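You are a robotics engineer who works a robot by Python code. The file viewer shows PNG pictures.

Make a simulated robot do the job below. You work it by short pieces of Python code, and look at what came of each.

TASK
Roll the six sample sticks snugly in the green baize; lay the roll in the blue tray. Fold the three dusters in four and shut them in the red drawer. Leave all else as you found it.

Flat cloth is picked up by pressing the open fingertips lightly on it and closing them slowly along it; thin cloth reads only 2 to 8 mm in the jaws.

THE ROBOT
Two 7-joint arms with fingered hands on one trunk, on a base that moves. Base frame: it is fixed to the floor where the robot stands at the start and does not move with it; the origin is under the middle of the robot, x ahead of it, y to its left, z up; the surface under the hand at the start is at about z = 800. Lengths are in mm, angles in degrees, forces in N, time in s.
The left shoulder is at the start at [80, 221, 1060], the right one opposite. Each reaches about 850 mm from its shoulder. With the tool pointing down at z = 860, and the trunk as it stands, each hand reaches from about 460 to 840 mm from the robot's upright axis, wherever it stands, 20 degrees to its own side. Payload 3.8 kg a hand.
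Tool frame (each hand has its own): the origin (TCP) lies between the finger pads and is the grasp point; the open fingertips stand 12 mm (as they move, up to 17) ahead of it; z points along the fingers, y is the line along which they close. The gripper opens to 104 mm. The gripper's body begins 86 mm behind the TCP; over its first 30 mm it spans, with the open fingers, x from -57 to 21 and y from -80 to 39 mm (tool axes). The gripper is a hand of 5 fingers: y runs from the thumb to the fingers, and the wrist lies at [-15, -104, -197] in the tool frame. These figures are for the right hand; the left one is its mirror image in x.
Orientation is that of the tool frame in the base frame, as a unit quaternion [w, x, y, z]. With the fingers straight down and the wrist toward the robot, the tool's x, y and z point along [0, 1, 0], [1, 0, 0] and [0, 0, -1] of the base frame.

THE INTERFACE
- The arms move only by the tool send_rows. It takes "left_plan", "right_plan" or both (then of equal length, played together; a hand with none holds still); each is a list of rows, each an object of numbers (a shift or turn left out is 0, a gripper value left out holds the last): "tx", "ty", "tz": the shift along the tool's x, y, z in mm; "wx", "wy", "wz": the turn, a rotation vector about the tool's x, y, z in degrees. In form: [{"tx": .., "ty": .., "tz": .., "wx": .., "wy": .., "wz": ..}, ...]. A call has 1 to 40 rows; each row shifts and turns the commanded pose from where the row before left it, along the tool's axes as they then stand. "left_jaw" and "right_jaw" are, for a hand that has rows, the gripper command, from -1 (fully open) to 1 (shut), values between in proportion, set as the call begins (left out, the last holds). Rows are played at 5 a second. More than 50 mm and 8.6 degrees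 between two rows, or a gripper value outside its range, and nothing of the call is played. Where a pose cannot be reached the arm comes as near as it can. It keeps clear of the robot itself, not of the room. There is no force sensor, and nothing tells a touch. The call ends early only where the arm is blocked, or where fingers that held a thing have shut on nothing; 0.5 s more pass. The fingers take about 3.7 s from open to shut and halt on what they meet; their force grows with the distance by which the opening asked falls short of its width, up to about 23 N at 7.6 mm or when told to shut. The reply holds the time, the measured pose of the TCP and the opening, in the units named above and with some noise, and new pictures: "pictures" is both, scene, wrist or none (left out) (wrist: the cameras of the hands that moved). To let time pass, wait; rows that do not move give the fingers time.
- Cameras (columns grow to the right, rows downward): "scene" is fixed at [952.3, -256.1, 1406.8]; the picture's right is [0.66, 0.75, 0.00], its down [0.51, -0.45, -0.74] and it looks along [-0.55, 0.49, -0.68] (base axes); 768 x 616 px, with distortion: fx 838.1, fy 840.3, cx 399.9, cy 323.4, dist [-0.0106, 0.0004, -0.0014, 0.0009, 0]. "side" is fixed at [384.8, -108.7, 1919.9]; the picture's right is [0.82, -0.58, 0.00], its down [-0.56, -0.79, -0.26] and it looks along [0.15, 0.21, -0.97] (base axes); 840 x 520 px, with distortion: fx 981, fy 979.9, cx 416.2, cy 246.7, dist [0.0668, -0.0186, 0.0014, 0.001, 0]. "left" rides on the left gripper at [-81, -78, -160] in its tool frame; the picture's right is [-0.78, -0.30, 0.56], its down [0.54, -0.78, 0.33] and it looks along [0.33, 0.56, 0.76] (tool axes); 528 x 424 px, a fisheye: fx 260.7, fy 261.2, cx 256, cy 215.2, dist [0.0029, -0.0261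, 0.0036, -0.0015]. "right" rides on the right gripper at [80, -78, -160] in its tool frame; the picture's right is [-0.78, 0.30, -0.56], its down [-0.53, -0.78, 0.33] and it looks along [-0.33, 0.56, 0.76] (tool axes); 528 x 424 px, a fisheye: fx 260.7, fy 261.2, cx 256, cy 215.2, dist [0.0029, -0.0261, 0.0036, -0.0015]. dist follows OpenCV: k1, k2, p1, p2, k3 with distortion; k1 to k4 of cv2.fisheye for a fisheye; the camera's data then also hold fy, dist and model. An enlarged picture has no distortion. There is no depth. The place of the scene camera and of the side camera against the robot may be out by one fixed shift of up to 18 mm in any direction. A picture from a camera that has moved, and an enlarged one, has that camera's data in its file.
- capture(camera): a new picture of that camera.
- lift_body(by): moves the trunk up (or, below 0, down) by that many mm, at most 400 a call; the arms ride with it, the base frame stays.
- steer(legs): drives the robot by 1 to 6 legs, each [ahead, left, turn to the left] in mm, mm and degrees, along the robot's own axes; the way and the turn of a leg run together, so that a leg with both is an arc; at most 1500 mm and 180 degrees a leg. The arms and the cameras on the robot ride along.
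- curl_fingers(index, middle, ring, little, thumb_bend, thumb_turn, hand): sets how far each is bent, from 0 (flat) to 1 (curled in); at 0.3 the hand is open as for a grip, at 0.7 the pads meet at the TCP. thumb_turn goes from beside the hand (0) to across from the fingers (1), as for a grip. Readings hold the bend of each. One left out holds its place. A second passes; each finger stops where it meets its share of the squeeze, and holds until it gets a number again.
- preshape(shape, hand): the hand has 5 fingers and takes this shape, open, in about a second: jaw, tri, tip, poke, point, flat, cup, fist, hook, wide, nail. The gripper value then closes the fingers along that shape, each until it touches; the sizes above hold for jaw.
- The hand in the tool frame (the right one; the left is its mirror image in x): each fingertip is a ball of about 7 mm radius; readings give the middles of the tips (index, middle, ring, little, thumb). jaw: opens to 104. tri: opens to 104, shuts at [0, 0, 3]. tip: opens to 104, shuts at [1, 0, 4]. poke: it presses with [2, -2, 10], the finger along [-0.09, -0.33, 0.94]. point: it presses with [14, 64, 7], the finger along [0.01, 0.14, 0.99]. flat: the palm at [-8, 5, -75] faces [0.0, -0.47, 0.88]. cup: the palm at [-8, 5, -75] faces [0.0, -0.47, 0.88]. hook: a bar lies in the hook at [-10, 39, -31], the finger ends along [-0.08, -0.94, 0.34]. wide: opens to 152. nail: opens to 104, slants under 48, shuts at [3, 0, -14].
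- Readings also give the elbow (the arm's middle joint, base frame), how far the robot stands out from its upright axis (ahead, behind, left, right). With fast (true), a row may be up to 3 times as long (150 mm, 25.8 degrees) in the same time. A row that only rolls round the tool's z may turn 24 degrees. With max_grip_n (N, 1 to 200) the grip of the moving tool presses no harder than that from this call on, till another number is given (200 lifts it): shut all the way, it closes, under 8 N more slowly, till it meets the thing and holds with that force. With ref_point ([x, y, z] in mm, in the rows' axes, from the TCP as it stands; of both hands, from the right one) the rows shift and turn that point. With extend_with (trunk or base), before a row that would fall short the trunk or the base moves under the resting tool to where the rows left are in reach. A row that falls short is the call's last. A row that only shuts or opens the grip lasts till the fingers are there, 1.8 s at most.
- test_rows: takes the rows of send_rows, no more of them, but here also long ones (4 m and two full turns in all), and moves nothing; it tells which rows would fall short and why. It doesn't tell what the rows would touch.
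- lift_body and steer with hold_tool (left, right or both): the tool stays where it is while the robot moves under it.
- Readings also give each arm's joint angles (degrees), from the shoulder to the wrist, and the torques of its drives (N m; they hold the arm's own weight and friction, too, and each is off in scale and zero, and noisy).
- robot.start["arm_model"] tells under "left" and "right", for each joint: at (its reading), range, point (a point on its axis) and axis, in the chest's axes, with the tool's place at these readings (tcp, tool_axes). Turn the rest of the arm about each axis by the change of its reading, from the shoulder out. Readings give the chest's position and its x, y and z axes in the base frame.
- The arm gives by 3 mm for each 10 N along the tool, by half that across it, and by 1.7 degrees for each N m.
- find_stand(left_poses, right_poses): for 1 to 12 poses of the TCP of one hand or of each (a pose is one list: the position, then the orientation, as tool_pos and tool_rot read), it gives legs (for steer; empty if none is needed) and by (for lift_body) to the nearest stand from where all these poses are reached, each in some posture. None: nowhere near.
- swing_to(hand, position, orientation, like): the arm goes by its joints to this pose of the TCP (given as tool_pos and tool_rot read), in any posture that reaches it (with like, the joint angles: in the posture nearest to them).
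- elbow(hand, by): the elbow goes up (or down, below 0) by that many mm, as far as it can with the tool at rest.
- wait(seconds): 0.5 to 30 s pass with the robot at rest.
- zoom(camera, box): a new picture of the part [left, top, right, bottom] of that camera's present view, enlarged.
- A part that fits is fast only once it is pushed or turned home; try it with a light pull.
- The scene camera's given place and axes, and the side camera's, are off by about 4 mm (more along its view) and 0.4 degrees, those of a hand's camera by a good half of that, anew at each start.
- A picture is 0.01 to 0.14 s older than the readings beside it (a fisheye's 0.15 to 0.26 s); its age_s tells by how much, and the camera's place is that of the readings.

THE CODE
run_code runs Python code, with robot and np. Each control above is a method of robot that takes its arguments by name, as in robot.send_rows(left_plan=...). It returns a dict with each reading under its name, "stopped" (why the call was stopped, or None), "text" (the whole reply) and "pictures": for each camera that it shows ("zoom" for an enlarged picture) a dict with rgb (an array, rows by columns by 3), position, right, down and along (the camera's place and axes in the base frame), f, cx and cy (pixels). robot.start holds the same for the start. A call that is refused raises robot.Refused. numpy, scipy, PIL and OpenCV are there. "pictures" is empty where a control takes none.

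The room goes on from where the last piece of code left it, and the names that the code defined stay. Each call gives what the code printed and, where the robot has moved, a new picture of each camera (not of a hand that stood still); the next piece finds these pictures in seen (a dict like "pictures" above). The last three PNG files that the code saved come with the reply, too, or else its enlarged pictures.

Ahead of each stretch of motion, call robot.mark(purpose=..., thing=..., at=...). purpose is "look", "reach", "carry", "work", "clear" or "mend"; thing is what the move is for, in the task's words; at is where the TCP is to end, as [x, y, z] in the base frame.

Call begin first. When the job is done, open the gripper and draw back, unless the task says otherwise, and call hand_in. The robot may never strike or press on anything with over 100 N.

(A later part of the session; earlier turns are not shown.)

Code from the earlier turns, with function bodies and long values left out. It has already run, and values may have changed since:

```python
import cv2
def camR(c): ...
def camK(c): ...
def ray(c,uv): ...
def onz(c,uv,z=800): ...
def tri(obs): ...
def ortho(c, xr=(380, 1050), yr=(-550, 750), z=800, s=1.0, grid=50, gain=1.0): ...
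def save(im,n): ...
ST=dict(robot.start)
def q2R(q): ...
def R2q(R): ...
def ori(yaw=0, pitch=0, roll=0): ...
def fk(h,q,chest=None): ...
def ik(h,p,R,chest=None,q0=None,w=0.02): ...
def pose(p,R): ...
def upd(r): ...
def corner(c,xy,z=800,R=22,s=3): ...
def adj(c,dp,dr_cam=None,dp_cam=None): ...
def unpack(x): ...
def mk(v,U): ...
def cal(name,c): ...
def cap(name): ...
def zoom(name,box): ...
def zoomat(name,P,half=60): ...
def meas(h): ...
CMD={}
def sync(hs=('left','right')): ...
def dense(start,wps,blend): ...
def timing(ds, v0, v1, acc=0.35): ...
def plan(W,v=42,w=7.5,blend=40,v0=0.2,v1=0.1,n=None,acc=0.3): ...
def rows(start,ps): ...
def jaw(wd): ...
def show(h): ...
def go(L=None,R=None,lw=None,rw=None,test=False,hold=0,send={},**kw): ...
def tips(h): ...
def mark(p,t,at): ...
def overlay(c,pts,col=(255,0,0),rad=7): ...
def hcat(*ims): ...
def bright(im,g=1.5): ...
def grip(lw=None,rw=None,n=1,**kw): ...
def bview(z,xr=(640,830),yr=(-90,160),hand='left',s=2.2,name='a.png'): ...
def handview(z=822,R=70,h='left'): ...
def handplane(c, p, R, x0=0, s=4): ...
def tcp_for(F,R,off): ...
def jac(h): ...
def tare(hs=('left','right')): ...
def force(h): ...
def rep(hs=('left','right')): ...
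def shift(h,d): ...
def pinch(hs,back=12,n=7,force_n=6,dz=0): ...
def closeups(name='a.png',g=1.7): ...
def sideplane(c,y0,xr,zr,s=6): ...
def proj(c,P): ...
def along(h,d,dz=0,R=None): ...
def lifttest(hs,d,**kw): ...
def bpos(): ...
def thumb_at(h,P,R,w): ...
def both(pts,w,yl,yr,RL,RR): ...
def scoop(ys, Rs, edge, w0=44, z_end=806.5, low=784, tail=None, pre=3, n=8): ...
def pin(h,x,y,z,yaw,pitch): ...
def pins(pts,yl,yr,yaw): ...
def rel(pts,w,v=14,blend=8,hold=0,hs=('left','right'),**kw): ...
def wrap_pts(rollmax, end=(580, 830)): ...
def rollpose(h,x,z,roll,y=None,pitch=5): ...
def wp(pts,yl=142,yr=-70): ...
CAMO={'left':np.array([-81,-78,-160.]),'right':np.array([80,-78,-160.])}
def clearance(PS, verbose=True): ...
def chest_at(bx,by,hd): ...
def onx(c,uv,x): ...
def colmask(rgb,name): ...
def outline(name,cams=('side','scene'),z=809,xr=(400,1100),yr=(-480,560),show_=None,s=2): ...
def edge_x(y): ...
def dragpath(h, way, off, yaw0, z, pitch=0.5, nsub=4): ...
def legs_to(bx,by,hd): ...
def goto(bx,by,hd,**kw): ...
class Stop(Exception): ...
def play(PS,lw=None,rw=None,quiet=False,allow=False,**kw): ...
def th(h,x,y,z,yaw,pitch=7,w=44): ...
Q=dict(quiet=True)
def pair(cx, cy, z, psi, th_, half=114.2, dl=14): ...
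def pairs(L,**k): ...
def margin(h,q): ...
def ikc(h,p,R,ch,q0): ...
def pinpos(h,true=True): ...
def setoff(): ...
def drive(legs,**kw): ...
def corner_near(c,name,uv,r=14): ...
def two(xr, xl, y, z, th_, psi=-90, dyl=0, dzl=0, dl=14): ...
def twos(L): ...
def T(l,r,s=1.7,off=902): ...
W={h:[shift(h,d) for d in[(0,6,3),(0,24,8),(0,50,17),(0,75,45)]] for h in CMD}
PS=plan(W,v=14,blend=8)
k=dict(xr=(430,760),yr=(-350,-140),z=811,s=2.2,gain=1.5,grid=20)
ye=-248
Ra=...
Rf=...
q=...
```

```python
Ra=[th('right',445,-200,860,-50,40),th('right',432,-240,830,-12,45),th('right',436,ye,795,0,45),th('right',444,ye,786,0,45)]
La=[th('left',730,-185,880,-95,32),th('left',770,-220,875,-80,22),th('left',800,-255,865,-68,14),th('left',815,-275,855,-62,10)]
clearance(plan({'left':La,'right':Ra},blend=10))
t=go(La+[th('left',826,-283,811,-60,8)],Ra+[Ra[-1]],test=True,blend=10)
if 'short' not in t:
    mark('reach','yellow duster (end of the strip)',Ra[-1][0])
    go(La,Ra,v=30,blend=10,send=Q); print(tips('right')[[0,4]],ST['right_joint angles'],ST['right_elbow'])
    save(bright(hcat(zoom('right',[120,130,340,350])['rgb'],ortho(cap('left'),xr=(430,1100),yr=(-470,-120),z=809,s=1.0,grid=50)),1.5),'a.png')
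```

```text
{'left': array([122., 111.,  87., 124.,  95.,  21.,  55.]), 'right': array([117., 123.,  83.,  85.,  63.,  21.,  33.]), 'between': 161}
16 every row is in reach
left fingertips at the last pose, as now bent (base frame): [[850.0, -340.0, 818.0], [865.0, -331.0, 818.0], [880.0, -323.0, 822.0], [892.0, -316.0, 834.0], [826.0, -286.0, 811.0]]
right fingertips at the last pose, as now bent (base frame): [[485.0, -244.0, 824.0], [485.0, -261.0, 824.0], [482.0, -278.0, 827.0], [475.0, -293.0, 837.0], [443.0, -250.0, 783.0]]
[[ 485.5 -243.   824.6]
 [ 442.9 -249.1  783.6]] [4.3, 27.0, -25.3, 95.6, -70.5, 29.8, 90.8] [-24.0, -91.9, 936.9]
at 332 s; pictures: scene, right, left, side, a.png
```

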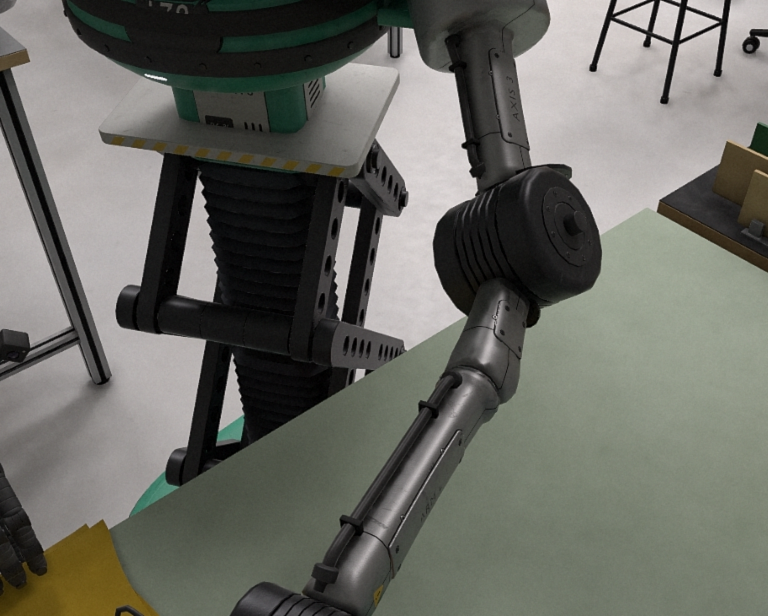

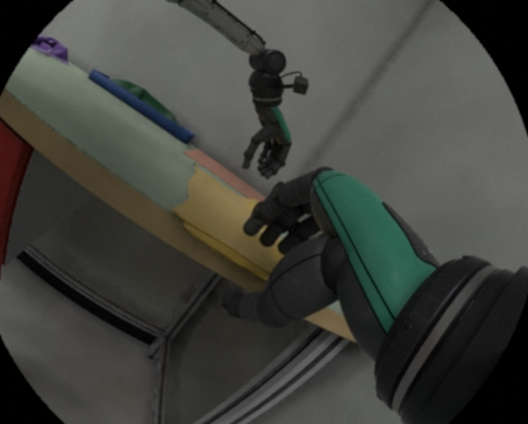

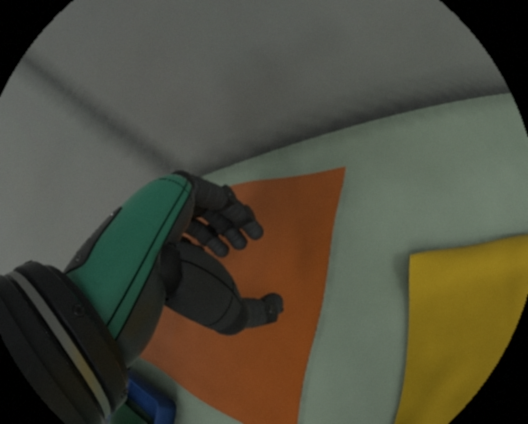

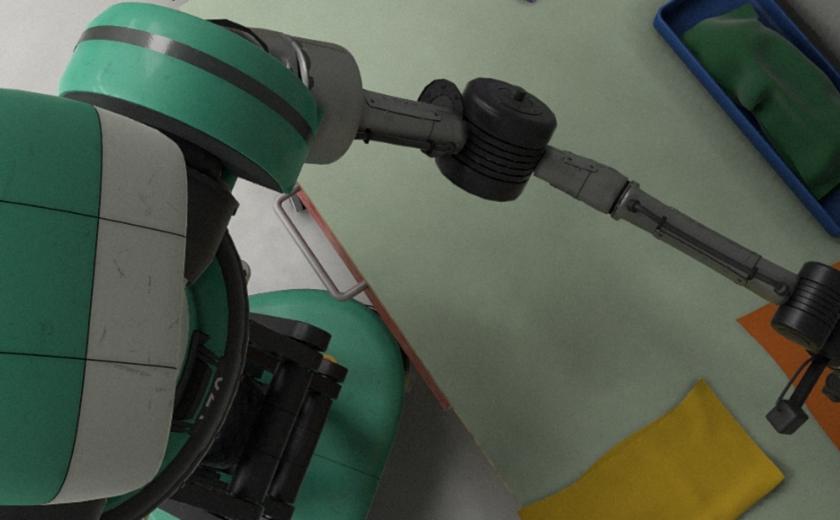

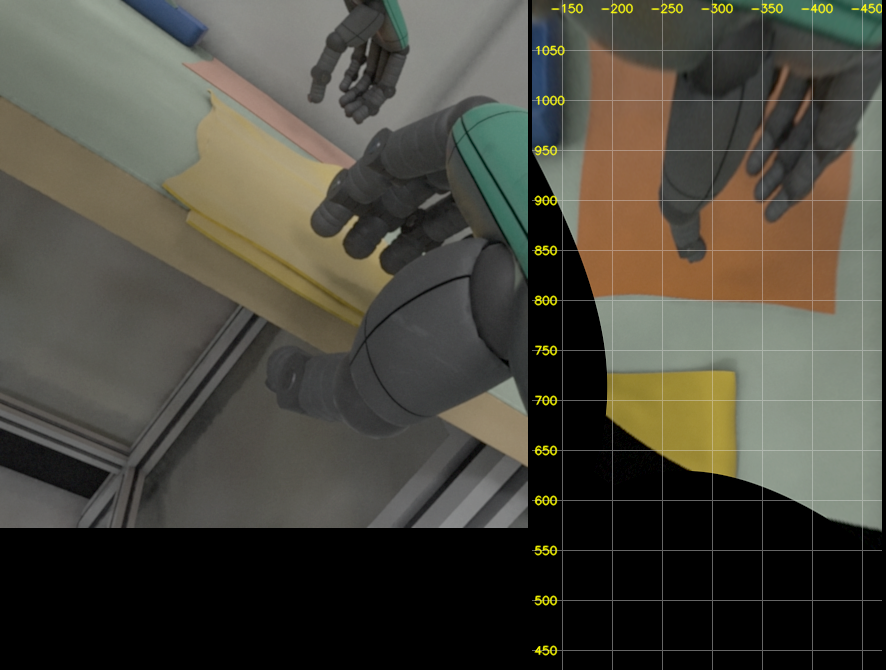

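```python
cr=cap('right'); print(cr['position'])
def edge_px(c,cols):
    rgb=c['rgb'].astype(float); out=[]
    for u in cols:
        col=cv2.GaussianBlur(rgb,(3,3),0)[:,u]; g=(col[:,1]-col[:,0])/(col.sum(1)+1); 
        v0=proj(c,np.array([[edge_x(y),y,807] for y in np.arange(-400,500,5)])); i=np.argmin(abs(v0[:,0]-u)+1e3*(abs(v0[:,1]-200)>230)); vc=int(v0[i,1])
        seg=g[vc-14:vc+14]; k=np.argmin(np.diff(seg)); out.append((u,vc-14+k+0.5))
    return out
for uv in edge_px(cr,[90,120,150,165]): print(uv,onx(cr,uv,476.5),onz(cr,uv,807))
```

```text
[ 293.3 -168.1  864.7]
(90, np.float64(157.5)) [ 476.5 -105.8  801.7] [ 461. -111.  807.]
(120, np.float64(179.5)) [ 476.5 -135.3  801.2] [ 459.8 -138.3  807. ]
(150, np.float64(199.5)) [ 476.5 -162.4  801.5] [ 460.5 -162.9  807. ]
(165, np.float64(209.5)) [ 476.5 -175.7  801.4] [ 460.4 -175.   807. ]
at 332 s; pictures: none, as the robot has not moved
```

```python
def scoop2(ys,Rs,edge,w0=44,low=782,deep=0):
    PS={}
    for h in ys:
        e=edge[h]; a=thumb_at(h,(e-13,ys[h],low),Rs[h],w0); p0=CMD[h][0]; n=max(2,int(np.linalg.norm(a[0]-p0)/9))
        PS[h]=[(p0+(a[0]-p0)*(i+1)/n,Rs[h]) for i in range(n)]
    n=max(len(p) for p in PS.values())
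    for h in PS: PS[h]+=[PS[h][-1]]*(n-len(PS[h]))
    play(PS,quiet=True)
    path=[(-12.5,low+5),(-11.5,793),(-10.5,799),(-9,804),(-7,808),(-5,811),(-4+deep/2,812),(-3+deep,812.5)]
    for h in ys:
        e=edge[h]; PS[h]=[thumb_at(h,(e+dx,ys[h],z),Rs[h],max(0,w0-28*(0.2*(i+1)+0.15))) for i,(dx,z) in enumerate(path)]
        PS[h]+=[PS[h][-1]]*2
    return play(PS,0 if 'left' in ys else None,0 if 'right' in ys else None,quiet=True,max_grip_n=25)
mark('work','yellow duster (grip the end of the strip)',(476,-250,820))
scoop2({'right':ye},{'right':ori(0,45)},{'right':475.5}); print(tips('right')[[0,1,4]],ST['right_width'],pinpos('right'),meas('right')[0]-CMD['right'][0])
save(bright(hcat(zoom('right',[150,170,310,330])['rgb'],zoom('scene',[0,500,140,616])['rgb']),1.6),'a.png')
```

```text
[[ 479.7 -244.4  816.2]
 [ 479.2 -260.2  816.7]
 [ 468.9 -250.2  808.8]] 0.0 [ 476.9 -247.9  817.9] [-1.2  0.1  0.5]
at 336 s; pictures: scene, right, side, a.png
```

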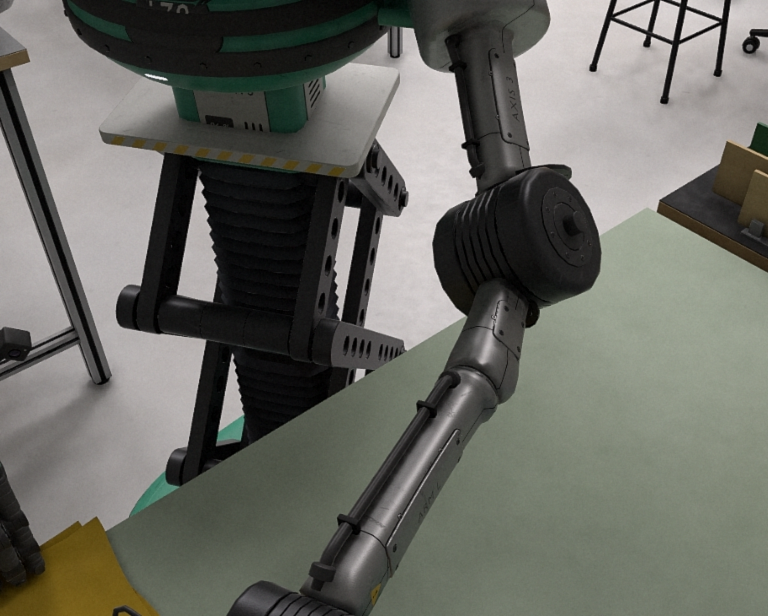

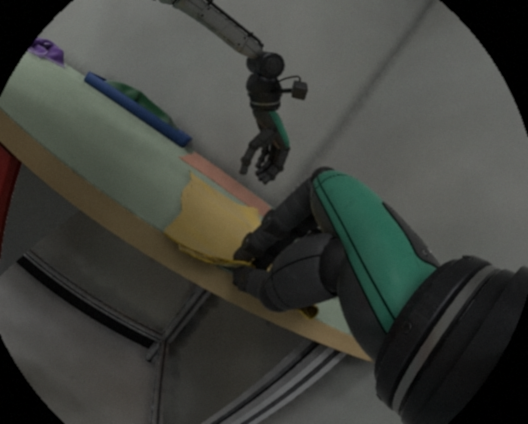

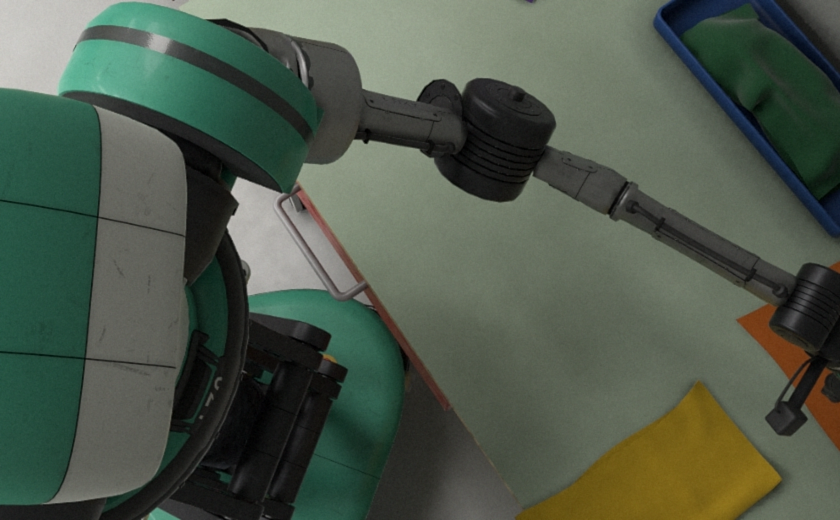

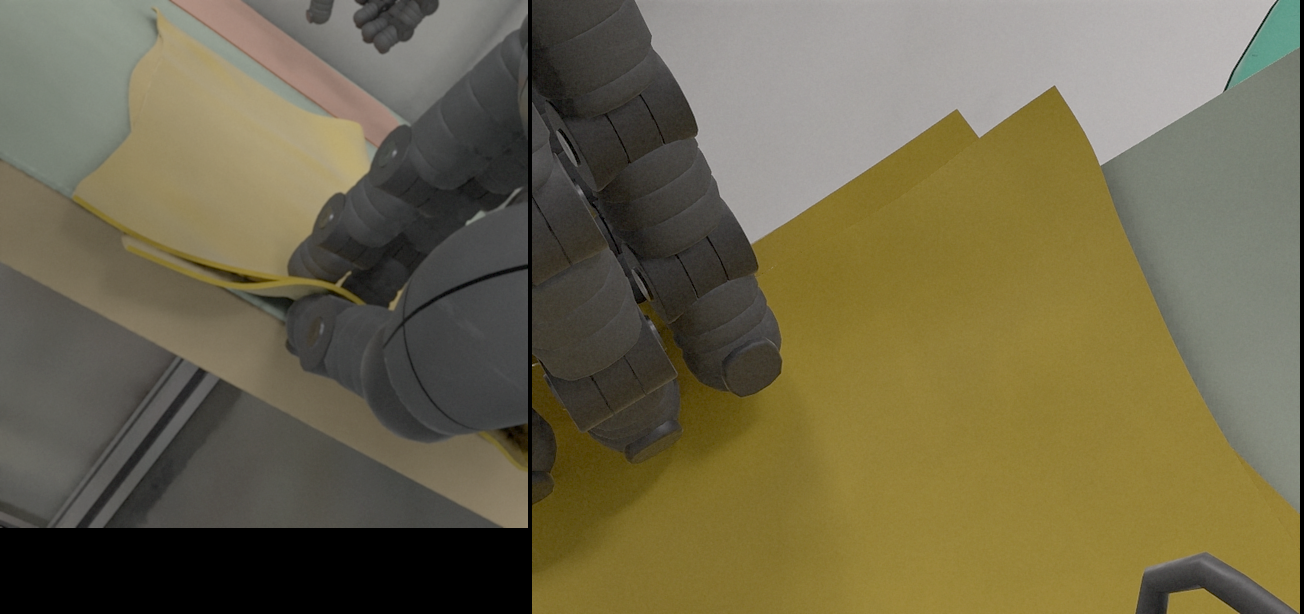

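```python
yp=-248
W=[pin('right',468,yp,850,0,40),pin('right',445,yp,900,0,28),pin('right',420,yp,936,0,15)]
mark('work','yellow duster (second fold)',W[-1][0])
go(None,W,v=18,blend=15,send=Q); print(pinpos('right'),ST['right_joint angles'])
k=dict(xr=(400,760),yr=(-350,-140),z=811,s=2,gain=1.5,grid=20)
save(hcat(ortho(cap('left'),**k),ortho(cap('right'),**k),ortho(cap('side'),**k),ortho(cap('scene'),**k)),'a.png')
```

```text
[ 418.6 -248.5  935. ] [26.3, 46.8, -32.4, 123.4, -119.2, 55.8, 171.5]
at 338 s; pictures: scene, right, side, a.png
```

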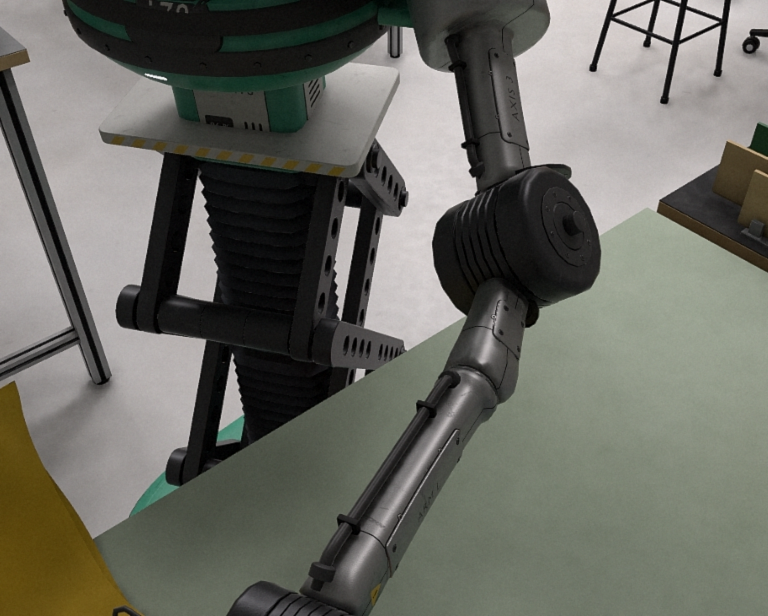

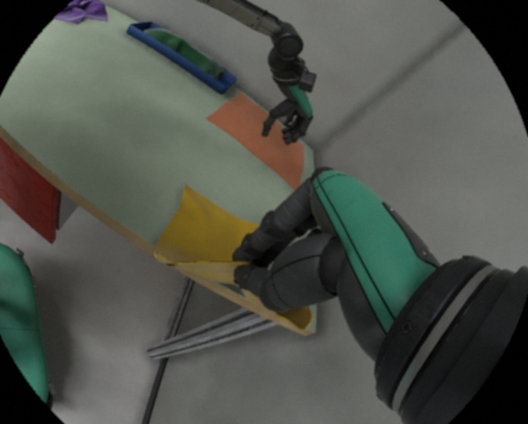

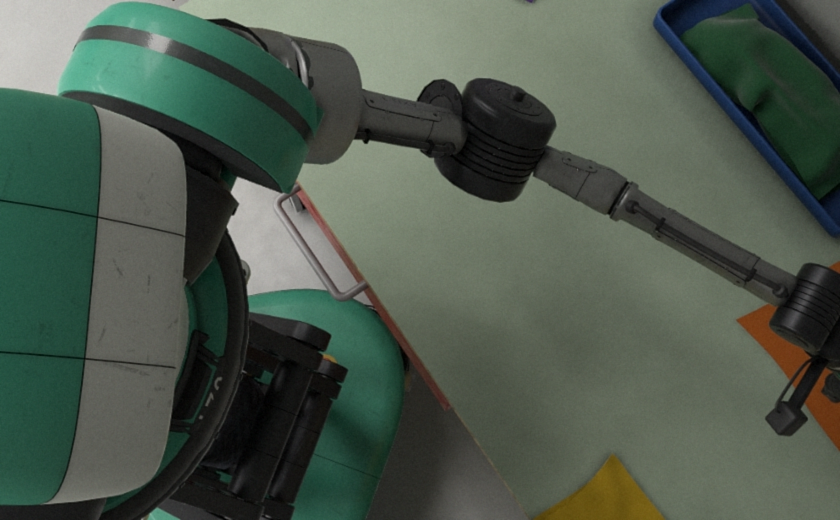

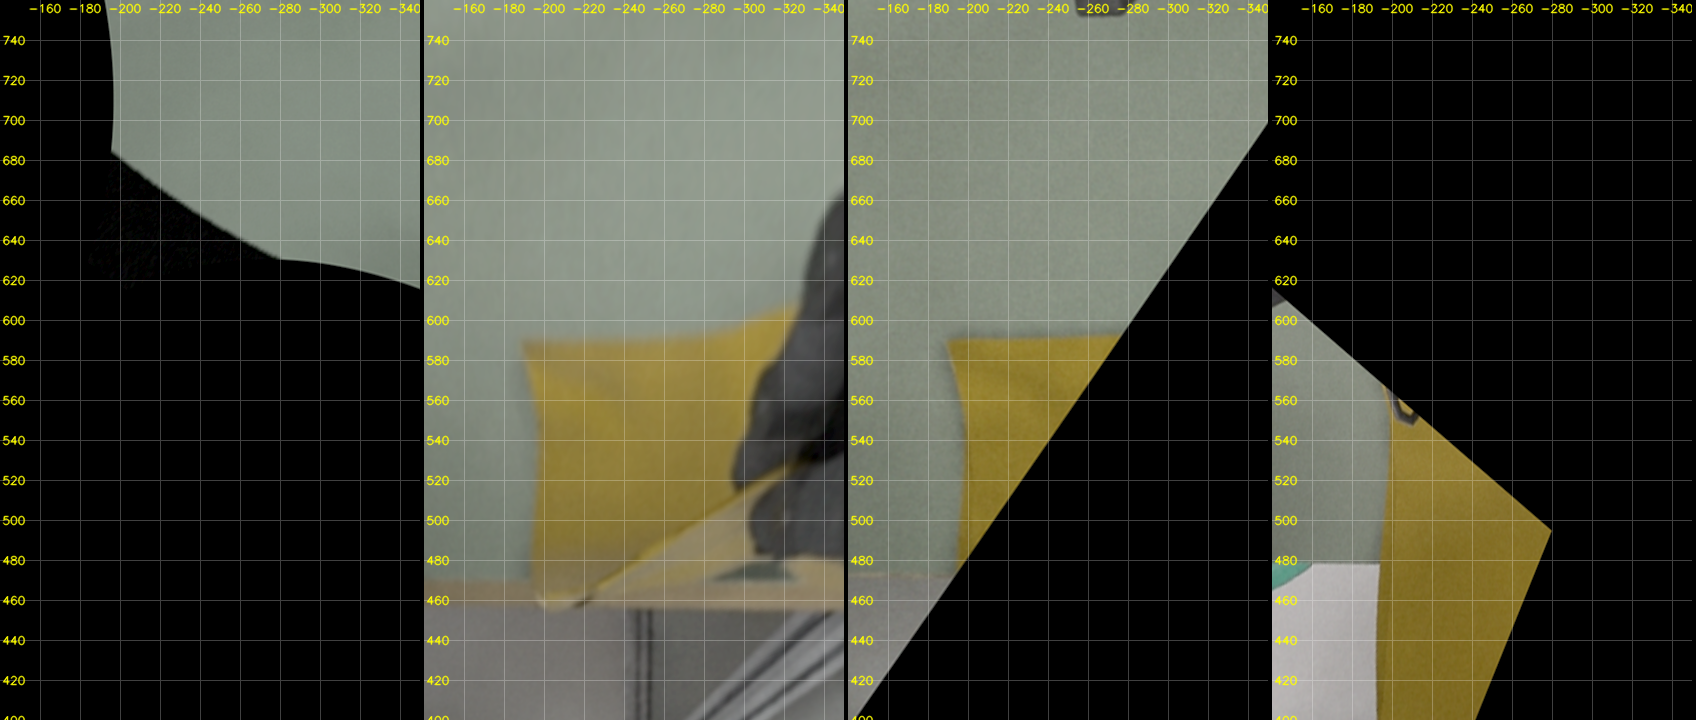

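```python
W=[pin('right',465,-250,930,0,0),pin('right',522,-253,908,0,-15),pin('right',562,-255,868,0,-27),pin('right',576,-256,834,0,-32)]
t=go(None,W,test=True,v=16,w=5,blend=15)
if 'short' not in t:
    go(None,W,v=16,w=5,blend=15,send=Q); print(pinpos('right'),ST['right_joint angles'])
    k=dict(xr=(420,660),yr=(-360,-150),z=815,s=2.4,gain=1.5,grid=20)
    save(hcat(ortho(cap('right'),**k),ortho(cap('side'),**k),ortho(cap('scene'),**k)),'a.png')
```

```text
16 every row is in reach
right fingertips at the last pose, as now bent (base frame): [[577.0, -251.0, 830.0], [577.0, -267.0, 830.0], [577.0, -285.0, 834.0], [585.0, -300.0, 844.0], [567.0, -258.0, 837.0]]
[ 574.8 -255.2  833.6] [70.3, -12.8, -61.6, 31.9, -129.2, 80.8, 164.6]
at 342 s; pictures: scene, right, side, a.png
```

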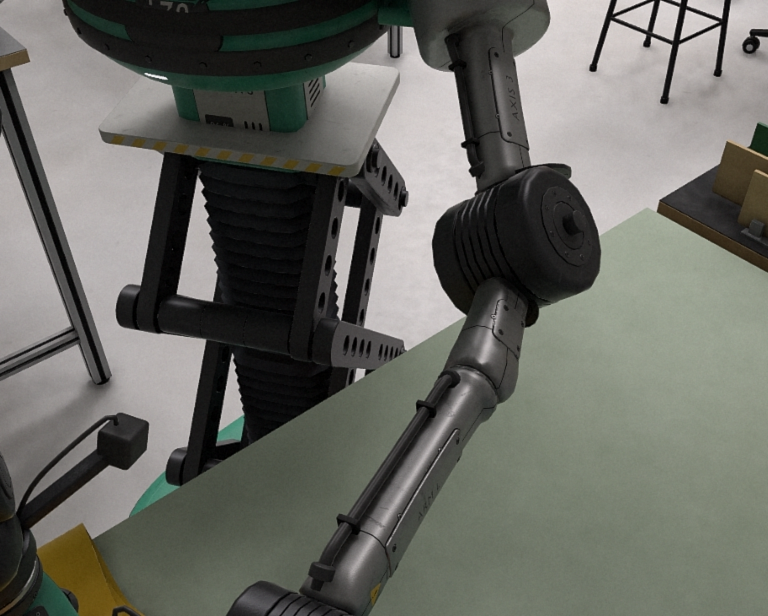

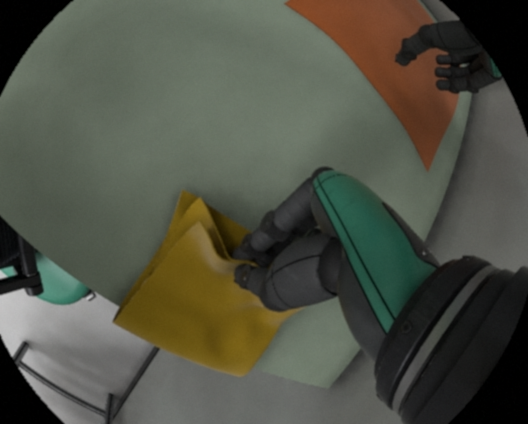

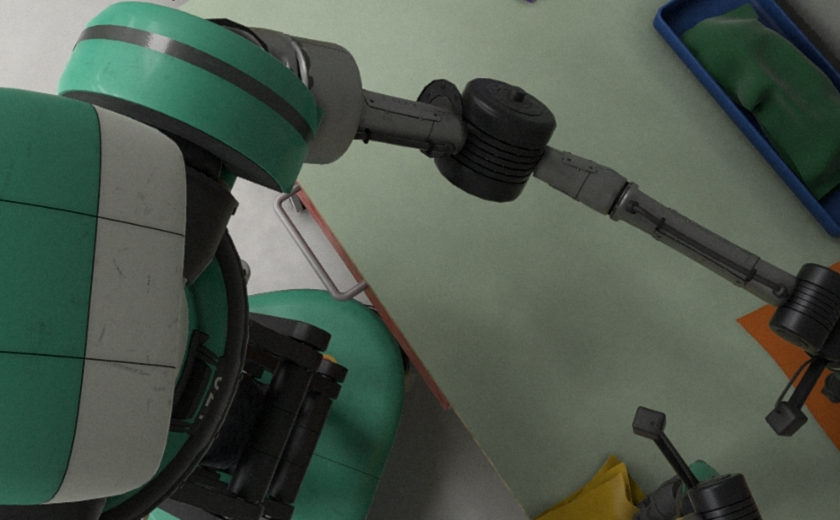

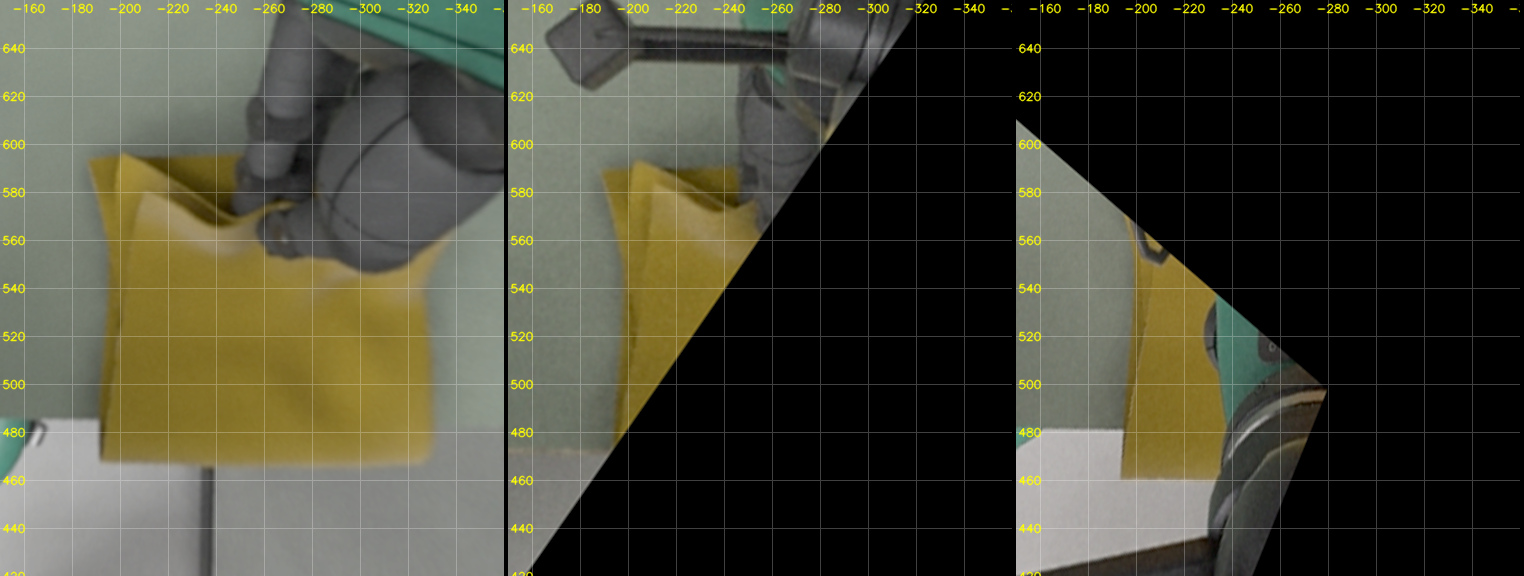

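```python
go(None,[shift('right',(1,5,-2))],v=6,send=Q)
mark('clear','yellow duster',CMD['right'][0]+[45,0,60])
W=[shift('right',(5,0,2)),shift('right',(20,0,6)),shift('right',(36,0,16)),(CMD['right'][0]+[30,0,62],ori(-12,-15))]
t=go(None,W,test=True,v=14,blend=8)
if 'short' not in t:
    PS=plan({'right':W},v=14,blend=8); PS['right']=[CMD['right']]+PS['right']; play(PS,None,44,quiet=True)
    k=dict(xr=(420,660),yr=(-360,-150),z=811,s=2.4,gain=1.5,grid=20)
    save(hcat(ortho(zoom('right',[80,150,340,410]),**k),ortho(cap('side'),**k)),'a.png')
```

```text
9 right hand would fall short: row 3, 4 (row 3: joint 2 at its end (1 is at the shoulder); short by 9.0 mm and 0.0 degrees; another posture of the arm reaches the last pose; with extend_with the robot looks for a place from which the rows are in reach)
right fingertips at the last pose, as now bent (base frame): [[610.0, -247.0, 890.0], [607.0, -262.0, 890.0], [602.0, -280.0, 894.0], [604.0, -295.0, 906.0], [597.0, -251.0, 894.0]]
at 343 s; pictures: scene, right, side
```

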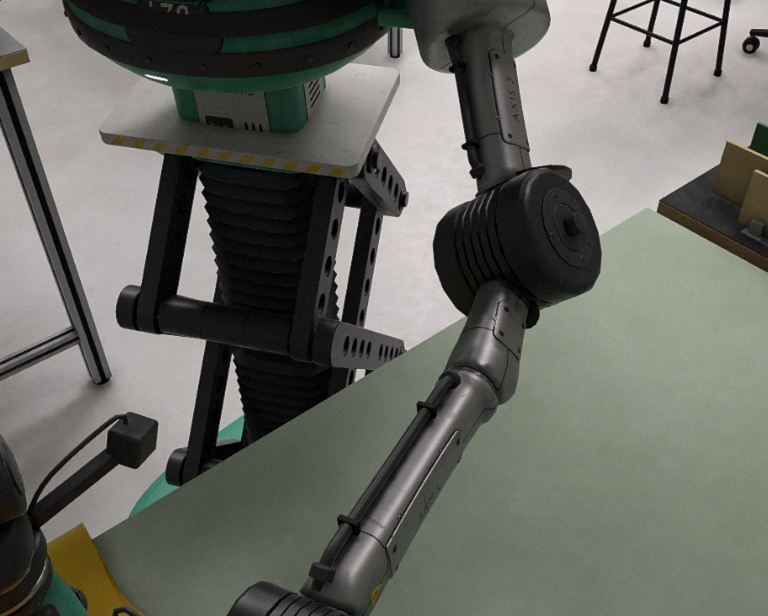

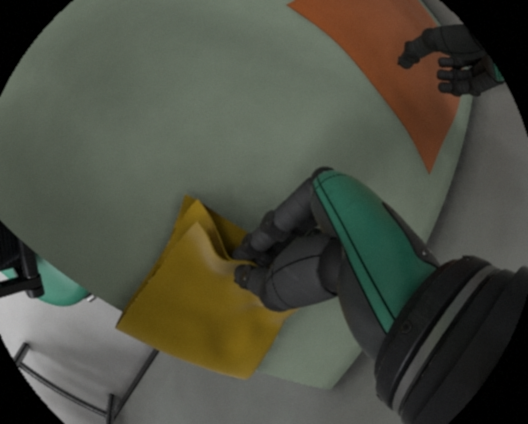

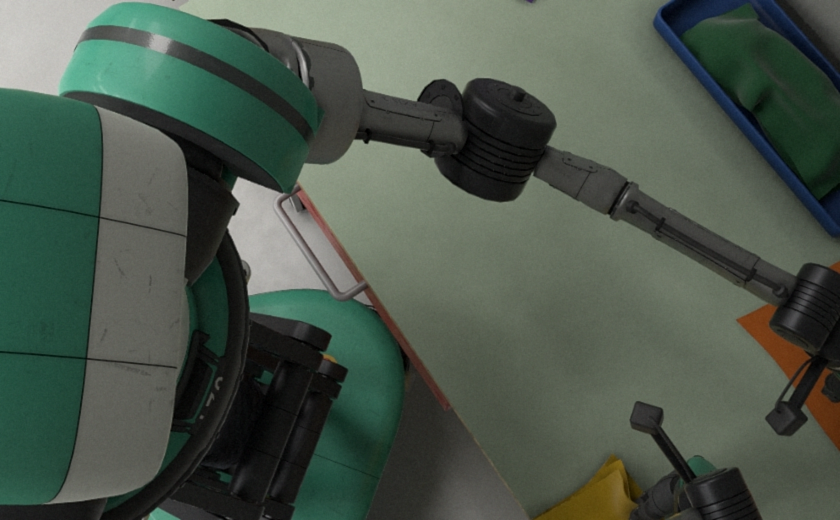

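```python
p0=CMD['right'][0]
W=[(p0+[5,0,2],ori(0,-30)),(p0+[19,0,5],ori(0,-25)),(p0+[34,0,14],ori(0,-18)),(p0+[25,0,66],ori(-12,-5))]
t=go(None,W,test=True,v=14,blend=8)
if 'short' not in t:
    PS=plan({'right':W},v=14,blend=8); PS['right']=[CMD['right']]+PS['right']; play(PS,None,44,quiet=True)
    k=dict(xr=(420,660),yr=(-360,-150),z=811,s=2.4,gain=1.5,grid=20)
    save(hcat(ortho(cap('right'),**k),ortho(cap('side'),**k),bright(zoom('right',[100,200,320,420])['rgb'],1.5)),'a.png')
```

```text
9 every row is in reach
right fingertips at the last pose, as now bent (base frame): [[606.0, -247.0, 894.0], [603.0, -262.0, 894.0], [597.0, -280.0, 898.0], [597.0, -295.0, 910.0], [593.0, -251.0, 896.0]]
at 346 s; pictures: scene, right, side, a.png
```

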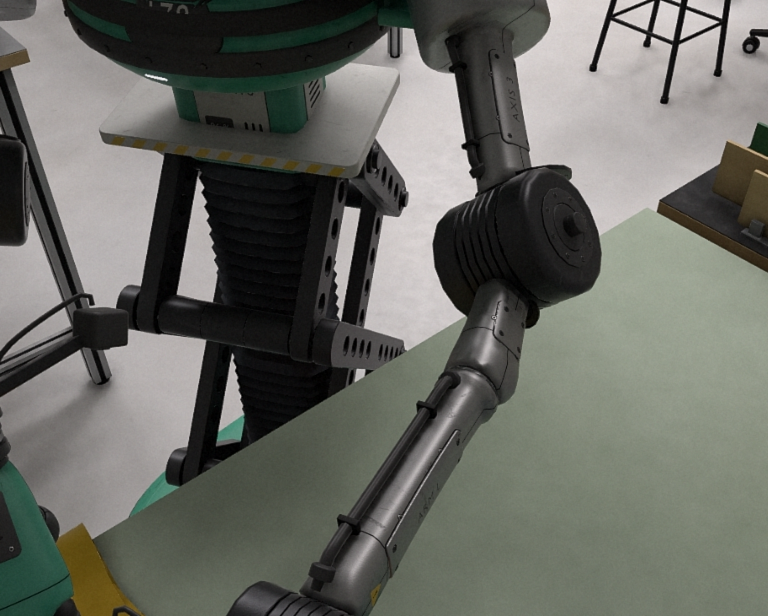

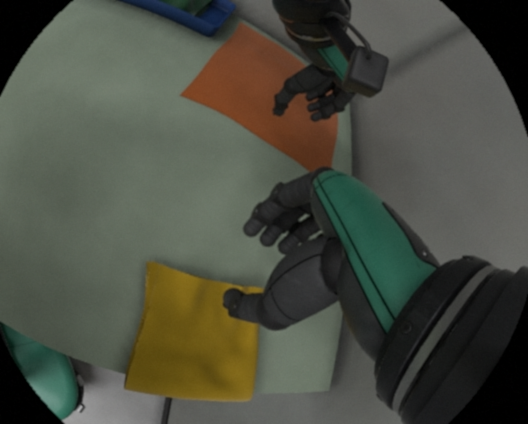

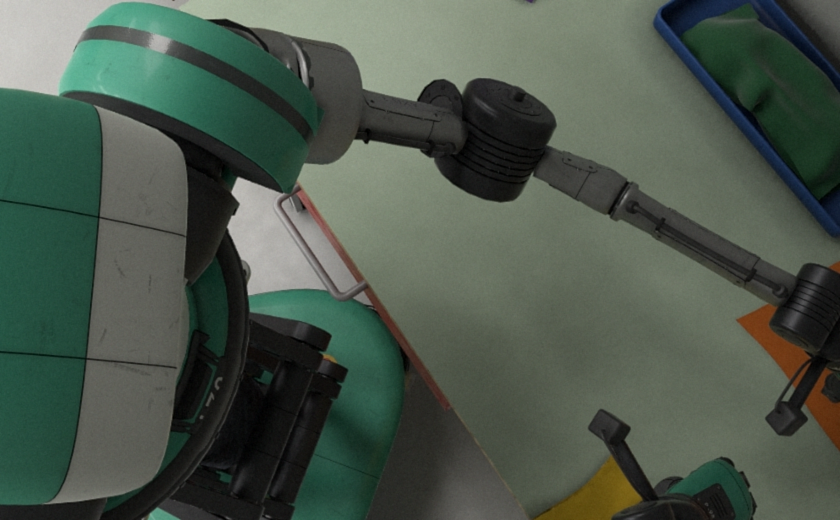

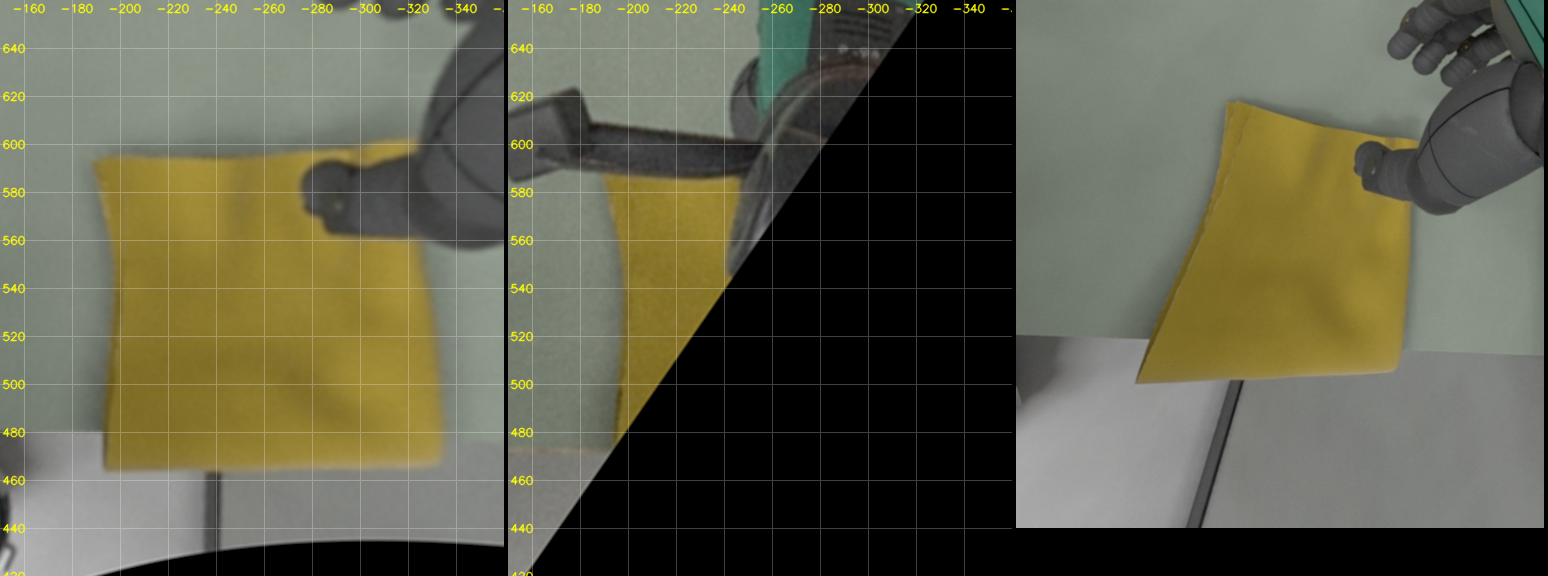

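```python
def simpath(h,W,start=None,q=None,chest=None,v=20,w=4,every=3,show_=True):
    old=CMD[h]
    if start is not None: CMD[h]=start
    PS=plan({h:W},v=v,w=w,blend=10)[h]; CMD[h]=old
    q=np.array(ST[h+'_joint angles'] if q is None else q); worst=0; mm=1e9
    for i,(p,R) in enumerate(PS):
        q,e_,el=ik(h,p,R,chest,q); worst=max(worst,e_); mm=min(mm,margin(h,q))
        if show_ and (i%every==0 or i==len(PS)-1): print(i,p,q,round(e_,1),el)
    return q,worst,mm
print(ST['right_joint angles'])
ch=chest_at(70,100,0)
st=th('right',620,0,850,20,8)
q0,e_,_=ik('right',*st,ch,[40,10,-30,100,-150,80,150]); print(q0,e_)
W=[th('right',487,-10,811,14,7),th('right',434,-15,790,14,45),th('right',470,-15,806,14,45),pair(510,118,935,-9,-12)[1],pair(585,180,1080,-35,-12)[1]]
simpath('right',W,st,q0,ch);
```

```text
[44.1, -8.5, -30.8, 76.5, -161.4, 82.0, 172.5]
[  24.     4.   -11.5   94.1 -162.    67.2  170. ] 15.357266148061784
0 [640.6   7.4 852.6] [  22.6    4.1  -11.3   95.6 -162.    67.4  170. ] 16.5 [ 220.3 -135.4  933.9]
3 [592.4   2.7 838.2] [  12.5    4.6   -9.5  105.5 -162.    67.5  170. ] 24.1 [ 171.5 -139.3  917.9]
6 [536.2  -2.8 821.4] [   0.4    5.    -7.6  115.4 -162.    65.7  170. ] 31.6 [ 110.3 -142.2  910.3]
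9 [502.9  -6.3 814.2] [ -16.4  -21.     3.5  123.  -162.    53.8  139.9] 27.8 [ 32.1 -17.6 937.5]
12 [483.4  -8.6 812.8] [ -26.6  -21.    -1.8  125.8 -161.6   38.1  137.4] 0.0 [-13.4 -15.1 955.3]
15 [463.8 -10.9 811.3] [ -33.6   -3.9   -6.6  123.7 -143.5   15.   134.6] 0.0 [-54.2 -97.4 956.7]
18 [478.2 -12.3 822. ] [ -30.7    5.8  -10.2  120.4 -138.9    3.2  137.5] 0.0 [ -41.7 -145.2  949.2]
21 [489.1  -5.3 876.1] [ -32.   -17.1   -6.9  131.3 -155.6   24.1  138. ] 0.0 [-39.5 -31.3 962.9]
24 [490.5   3.7 934.3] [ -30.8  -21.    -7.9  139.9 -162.    36.   144.9] 29.3 [-30.8 -12.2 965.7]
27 [499.7  31.4 985.5] [ -33.   -21.   -13.2  141.6 -162.    28.5  145.5] 70.4 [-39.3  -9.6 971.9]
30 [ 509.3   60.1 1036.1] [ -37.5  -21.   -22.   141.  -162.    13.3  140.5] 111.3 [-57.1  -5.6 986. ]
33 [ 516.9   82.8 1076.2] [  9.2 -21.  -45.3 125.6 -67.3 -85.1  32.1] 0.0 [144.5   3.8 940.1]
34 [ 517.7   85.2 1080.4] [ 11.2 -21.  -45.6 124.6 -67.5 -87.   32.7] 0.0 [153.2   3.9 941.7]
at 346 s; pictures: none, as the robot has not moved
```

```python
tgt=(np.array([400.,-240,930]),ori(-45,15))
q1,e_,el=ik('right',*tgt,None,[20,10,-25,120,-20,-80,30]); print(q1,e_,el)
q0=np.array(ST['right_joint angles']); pl,Rl=meas('left'); camL=pl+Rl.apply(CAMO['left']); print('left cam',camL,'left tcp',pl)
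for f in np.linspace(0,1,11):
    P,M,pts=fk('right',q0+(q1-q0)*f); cam=P+M@CAMO['right']; print(round(f,1),P,cam,pts[5],round(min(np.linalg.norm(P-camL),np.linalg.norm(cam-camL))))
```

```text
[  4.3  17.6 -28.  137.3  -5.1 -79.9  24.6] 0.004885469441087649 [ 13.3 -64.6 920. ]
left cam [ 708.  -249.8 1006.2] left tcp [ 829.1 -303.7  862.4]
0.0 [ 602.8 -252.1  898.5] [ 556.3 -160.4 1064.3] [ 514.  -248.5 1103.8] 151
0.1 [ 646.7 -224.6  936.6] [ 524.  -150.  1068.8] [ 491.8 -246.5 1096.6] 96
0.2 [ 669.7 -207.1  998.1] [ 499.8 -143.6 1070. ] [ 469.  -242.4 1090.4] 58
0.3 [ 667.1 -208.7 1068.2] [ 484.9 -138.8 1074.2] [ 445.7 -236.1 1085.3] 85
0.4 [ 640.9 -232.1 1128.4] [ 475.9 -137.1 1085.3] [ 422.1 -227.8 1081.7] 141
0.5 [ 599.4 -271.7 1161.6] [ 467.8 -141.  1100.6] [ 398.4 -217.5 1079.4] 191
0.6 [ 553.4 -314.3 1158.2] [ 457.9 -150.2 1113. ] [ 374.8 -205.5 1078.8] 226
0.7 [ 511.5 -342.8 1119.4] [ 445.3 -159.2 1114.6] [ 351.2 -191.8 1079.8] 245
0.8 [ 475.8 -342.5 1056.5] [ 429.8 -158.5 1102.8] [ 327.9 -176.7 1082.6] 255
0.9 [ 441.7 -306.6  987.4] [ 408.  -139.5 1082.6] [ 304.8 -160.4 1087.1] 273
1.0 [ 400. -240.  930.] [ 374.  -100.9 1064.4] [ 281.9 -143.2 1093.5] 317
at 346 s; pictures: none, as the robot has not moved
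```

```python
Wb=[(np.array([500.,-250,890]),ori(-8,18)),(np.array([455.,-245,855]),ori(-14,45)),(np.array([450.,-225,875]),ori(-50,38))]
simpath('right',Wb,every=2); go(None,Wb,test=True,blend=15)
```

```text
0 [ 597.9 -252.6  898. ] [  42.    -8.8  -28.6   78.6 -162.    82.   170. ] 2.5 [ 220.  -128.6  989.9]
2 [ 570.9 -251.9  895.8] [  33.8   -4.   -27.5   90.7 -160.4   79.4  168.2] 0.0 [ 182.6 -117.9  961.3]
4 [ 536.3 -251.   893. ] [  24.1    1.8  -24.4  102.5 -155.6   73.9  163.8] 0.0 [ 133.6 -101.   935.7]
6 [ 502.  -249.9  889.2] [  14.6    7.   -20.2  111.  -148.5   66.4  157.7] 0.0 [ 84.2 -80.4 920.6]
8 [ 487.9 -248.7  880.6] [   6.5    9.1  -17.6  114.4 -144.1   55.7  152.7] 0.0 [ 51.7 -54.4 914.1]
10 [ 475.2 -247.2  870.7] [  -0.5   11.5  -15.9  115.4 -136.7   43.6  145.5] 0.0 [ 21.  -32.8 913.8]
12 [ 462.6 -245.8  860.9] [  -5.7   15.8  -16.1  114.3 -123.6   30.2  134.9] 0.0 [-11.1 -24.  919.4]
14 [ 455.4 -242.4  858.6] [ -10.2   14.9  -15.9  115.  -119.8   22.9  129.3] 0.0 [-20.1  -2.9 921. ]
16 [ 453.5 -239.   861. ] [ -16.1    2.1  -12.7  118.6 -136.4   25.5  133.8] 0.0 [ 14.1  58.5 919.9]
18 [ 452.4 -234.8  865.2] [ -21.3  -10.5  -12.   121.3 -149.7   25.9  134.8] 0.0 [ 53.1 113.3 933.6]
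20 [ 451.4 -230.5  869.5] [ -26.3  -21.   -13.6  122.8 -162.    23.2  136.3] 0.6 [ 87.3 155.3 957. ]
22 [ 450.4 -226.7  873.3] [ -29.2  -21.   -14.9  122.5 -162.    16.4  136.9] 19.7 [ 80.9 165.6 963.4]
24 [ 450. -225.  875.] [ -30.4  -21.   -15.5  122.2 -162.    13.4  137. ] 27.9 [ 78.3 169.7 966.2]
15 right hand would fall short: row 12, 13, 14 (row 12: the arm would meet the robot's body; short by 5.0 mm and 7.0 degrees; another posture of the arm reaches the last pose; with extend_with the robot looks for a place from which the rows are in reach)
right fingertips at the last pose, as now bent (base frame): [[470.0, -240.0, 889.0], [457.0, -251.0, 889.0], [443.0, -260.0, 892.0], [428.0, -265.0, 904.0], [435.0, -208.0, 854.0]]
at 346 s; pictures: scene, side
```

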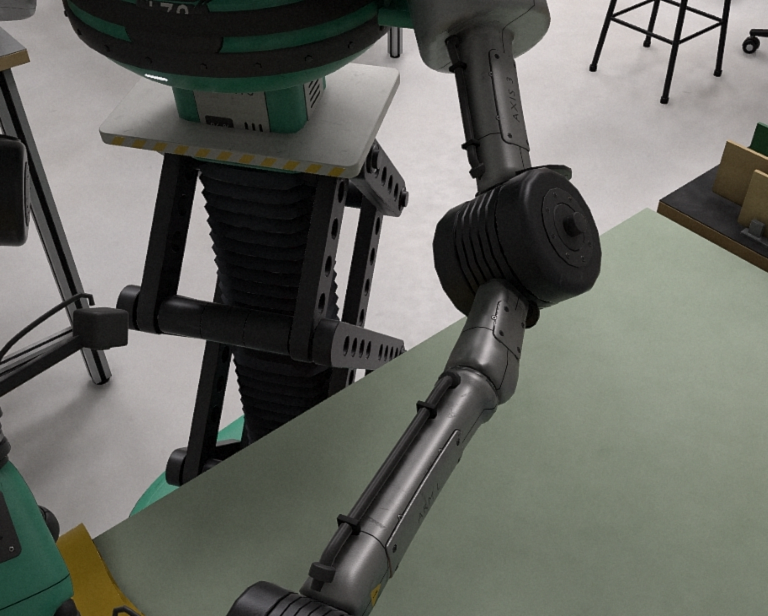

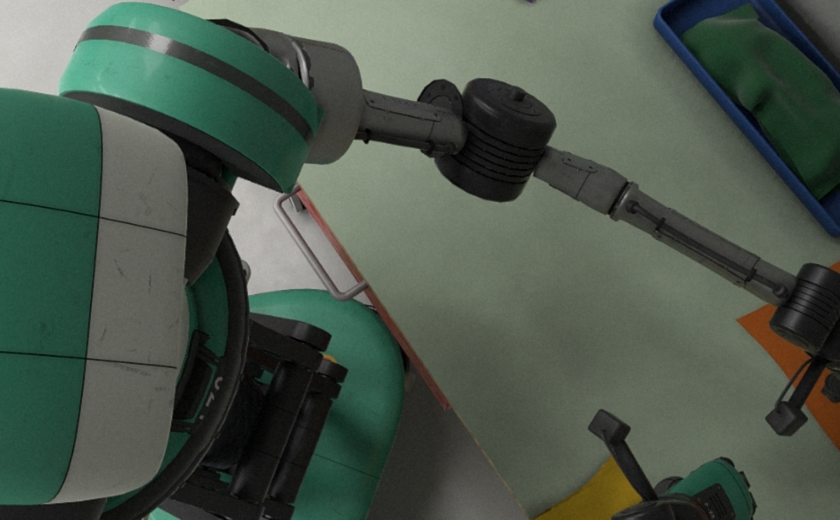

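```python
Wb=[(np.array([510.,-250,895]),ori(-6,22)),(np.array([485.,-255,885]),ori(-10,62)),(np.array([470.,-260,890]),ori(-42,58)),(np.array([430.,-270,905]),ori(-52,25))]
simpath('right',Wb,every=3); go(None,Wb,test=True,blend=15)
```

```text
0 [ 599.3 -252.7  898.3] [  42.2   -8.9  -28.6   78.2 -162.    81.9  170. ] 2.3 [ 221.2 -128.8  990.9]
3 [ 565.4 -251.7  897. ] [  30.8   -2.3  -26.5   94.3 -158.2   76.6  166. ] 0.0 [ 168.4 -113.   952.5]
6 [ 525.7 -250.5  895.6] [  18.6    4.6  -21.7  106.9 -149.1   66.9  157.8] 0.0 [106.1 -89.1 925.8]
9 [ 505.7 -251.   893. ] [   9.     8.3  -17.4  111.5 -138.4   53.8  147.8] 0.0 [ 62.  -62.3 915.4]
12 [ 498.3 -252.3  890.3] [   2.4   10.8  -15.7  111.  -123.1   39.4  133.5] 0.0 [ 32.3 -42.6 913.6]
15 [ 491.1 -253.8  887.6] [ -2.7   9.  -12.6 107.  -96.2  32.5 104.9] 0.0 [ 23.9 -17.2 912.2]
18 [ 484.4 -255.4  886.5] [ -6.8  -0.6  -5.9 102.7 -79.   38.3  80.6] 0.0 [ 49.3  25.5 911. ]
21 [ 478.7 -257.1  887.2] [-13.2  -6.2  -7.3 108.3 -83.9  27.5  78. ] 0.0 [ 55.3  68.3 918.2]
24 [ 473.1 -258.9  889. ] [-18.7 -14.2  -9.  111.6 -86.   18.3  70.5] 0.0 [ 75.2 111.3 932.9]
27 [ 464.4 -261.4  892.1] [ -22.6  -21.   -11.1  116.  -114.1   11.6   91. ] 0.1 [ 95.6 141.2 949.5]
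30 [ 450.9 -264.8  897.2] [ -22.6  -21.   -11.4  122.5 -162.    20.   139.3] 13.4 [ 95.7 141.3 949.6]
33 [ 437.3 -268.2  902.3] [ -20.8  -21.    -7.   126.8 -162.    33.2  143.1] 42.7 [ 98.7 133.4 945.6]
36 [ 430. -270.  905.] [ -18.6  -21.    -4.1  128.6 -162.    41.5  145.6] 57.5 [103.1 124.6 941.8]
21 right hand would fall short: row 15 (row 15: the arm would meet the robot's body; short by 5.0 mm and 7.0 degrees; another posture of the arm reaches the last pose; with extend_with the robot looks for a place from which the rows are in reach)
right fingertips at the last pose, as now bent (base frame): [[451.0, -288.0, 913.0], [438.0, -298.0, 913.0], [424.0, -307.0, 917.0], [411.0, -314.0, 929.0], [413.0, -249.0, 889.0]]
at 346 s; pictures: scene, side
```

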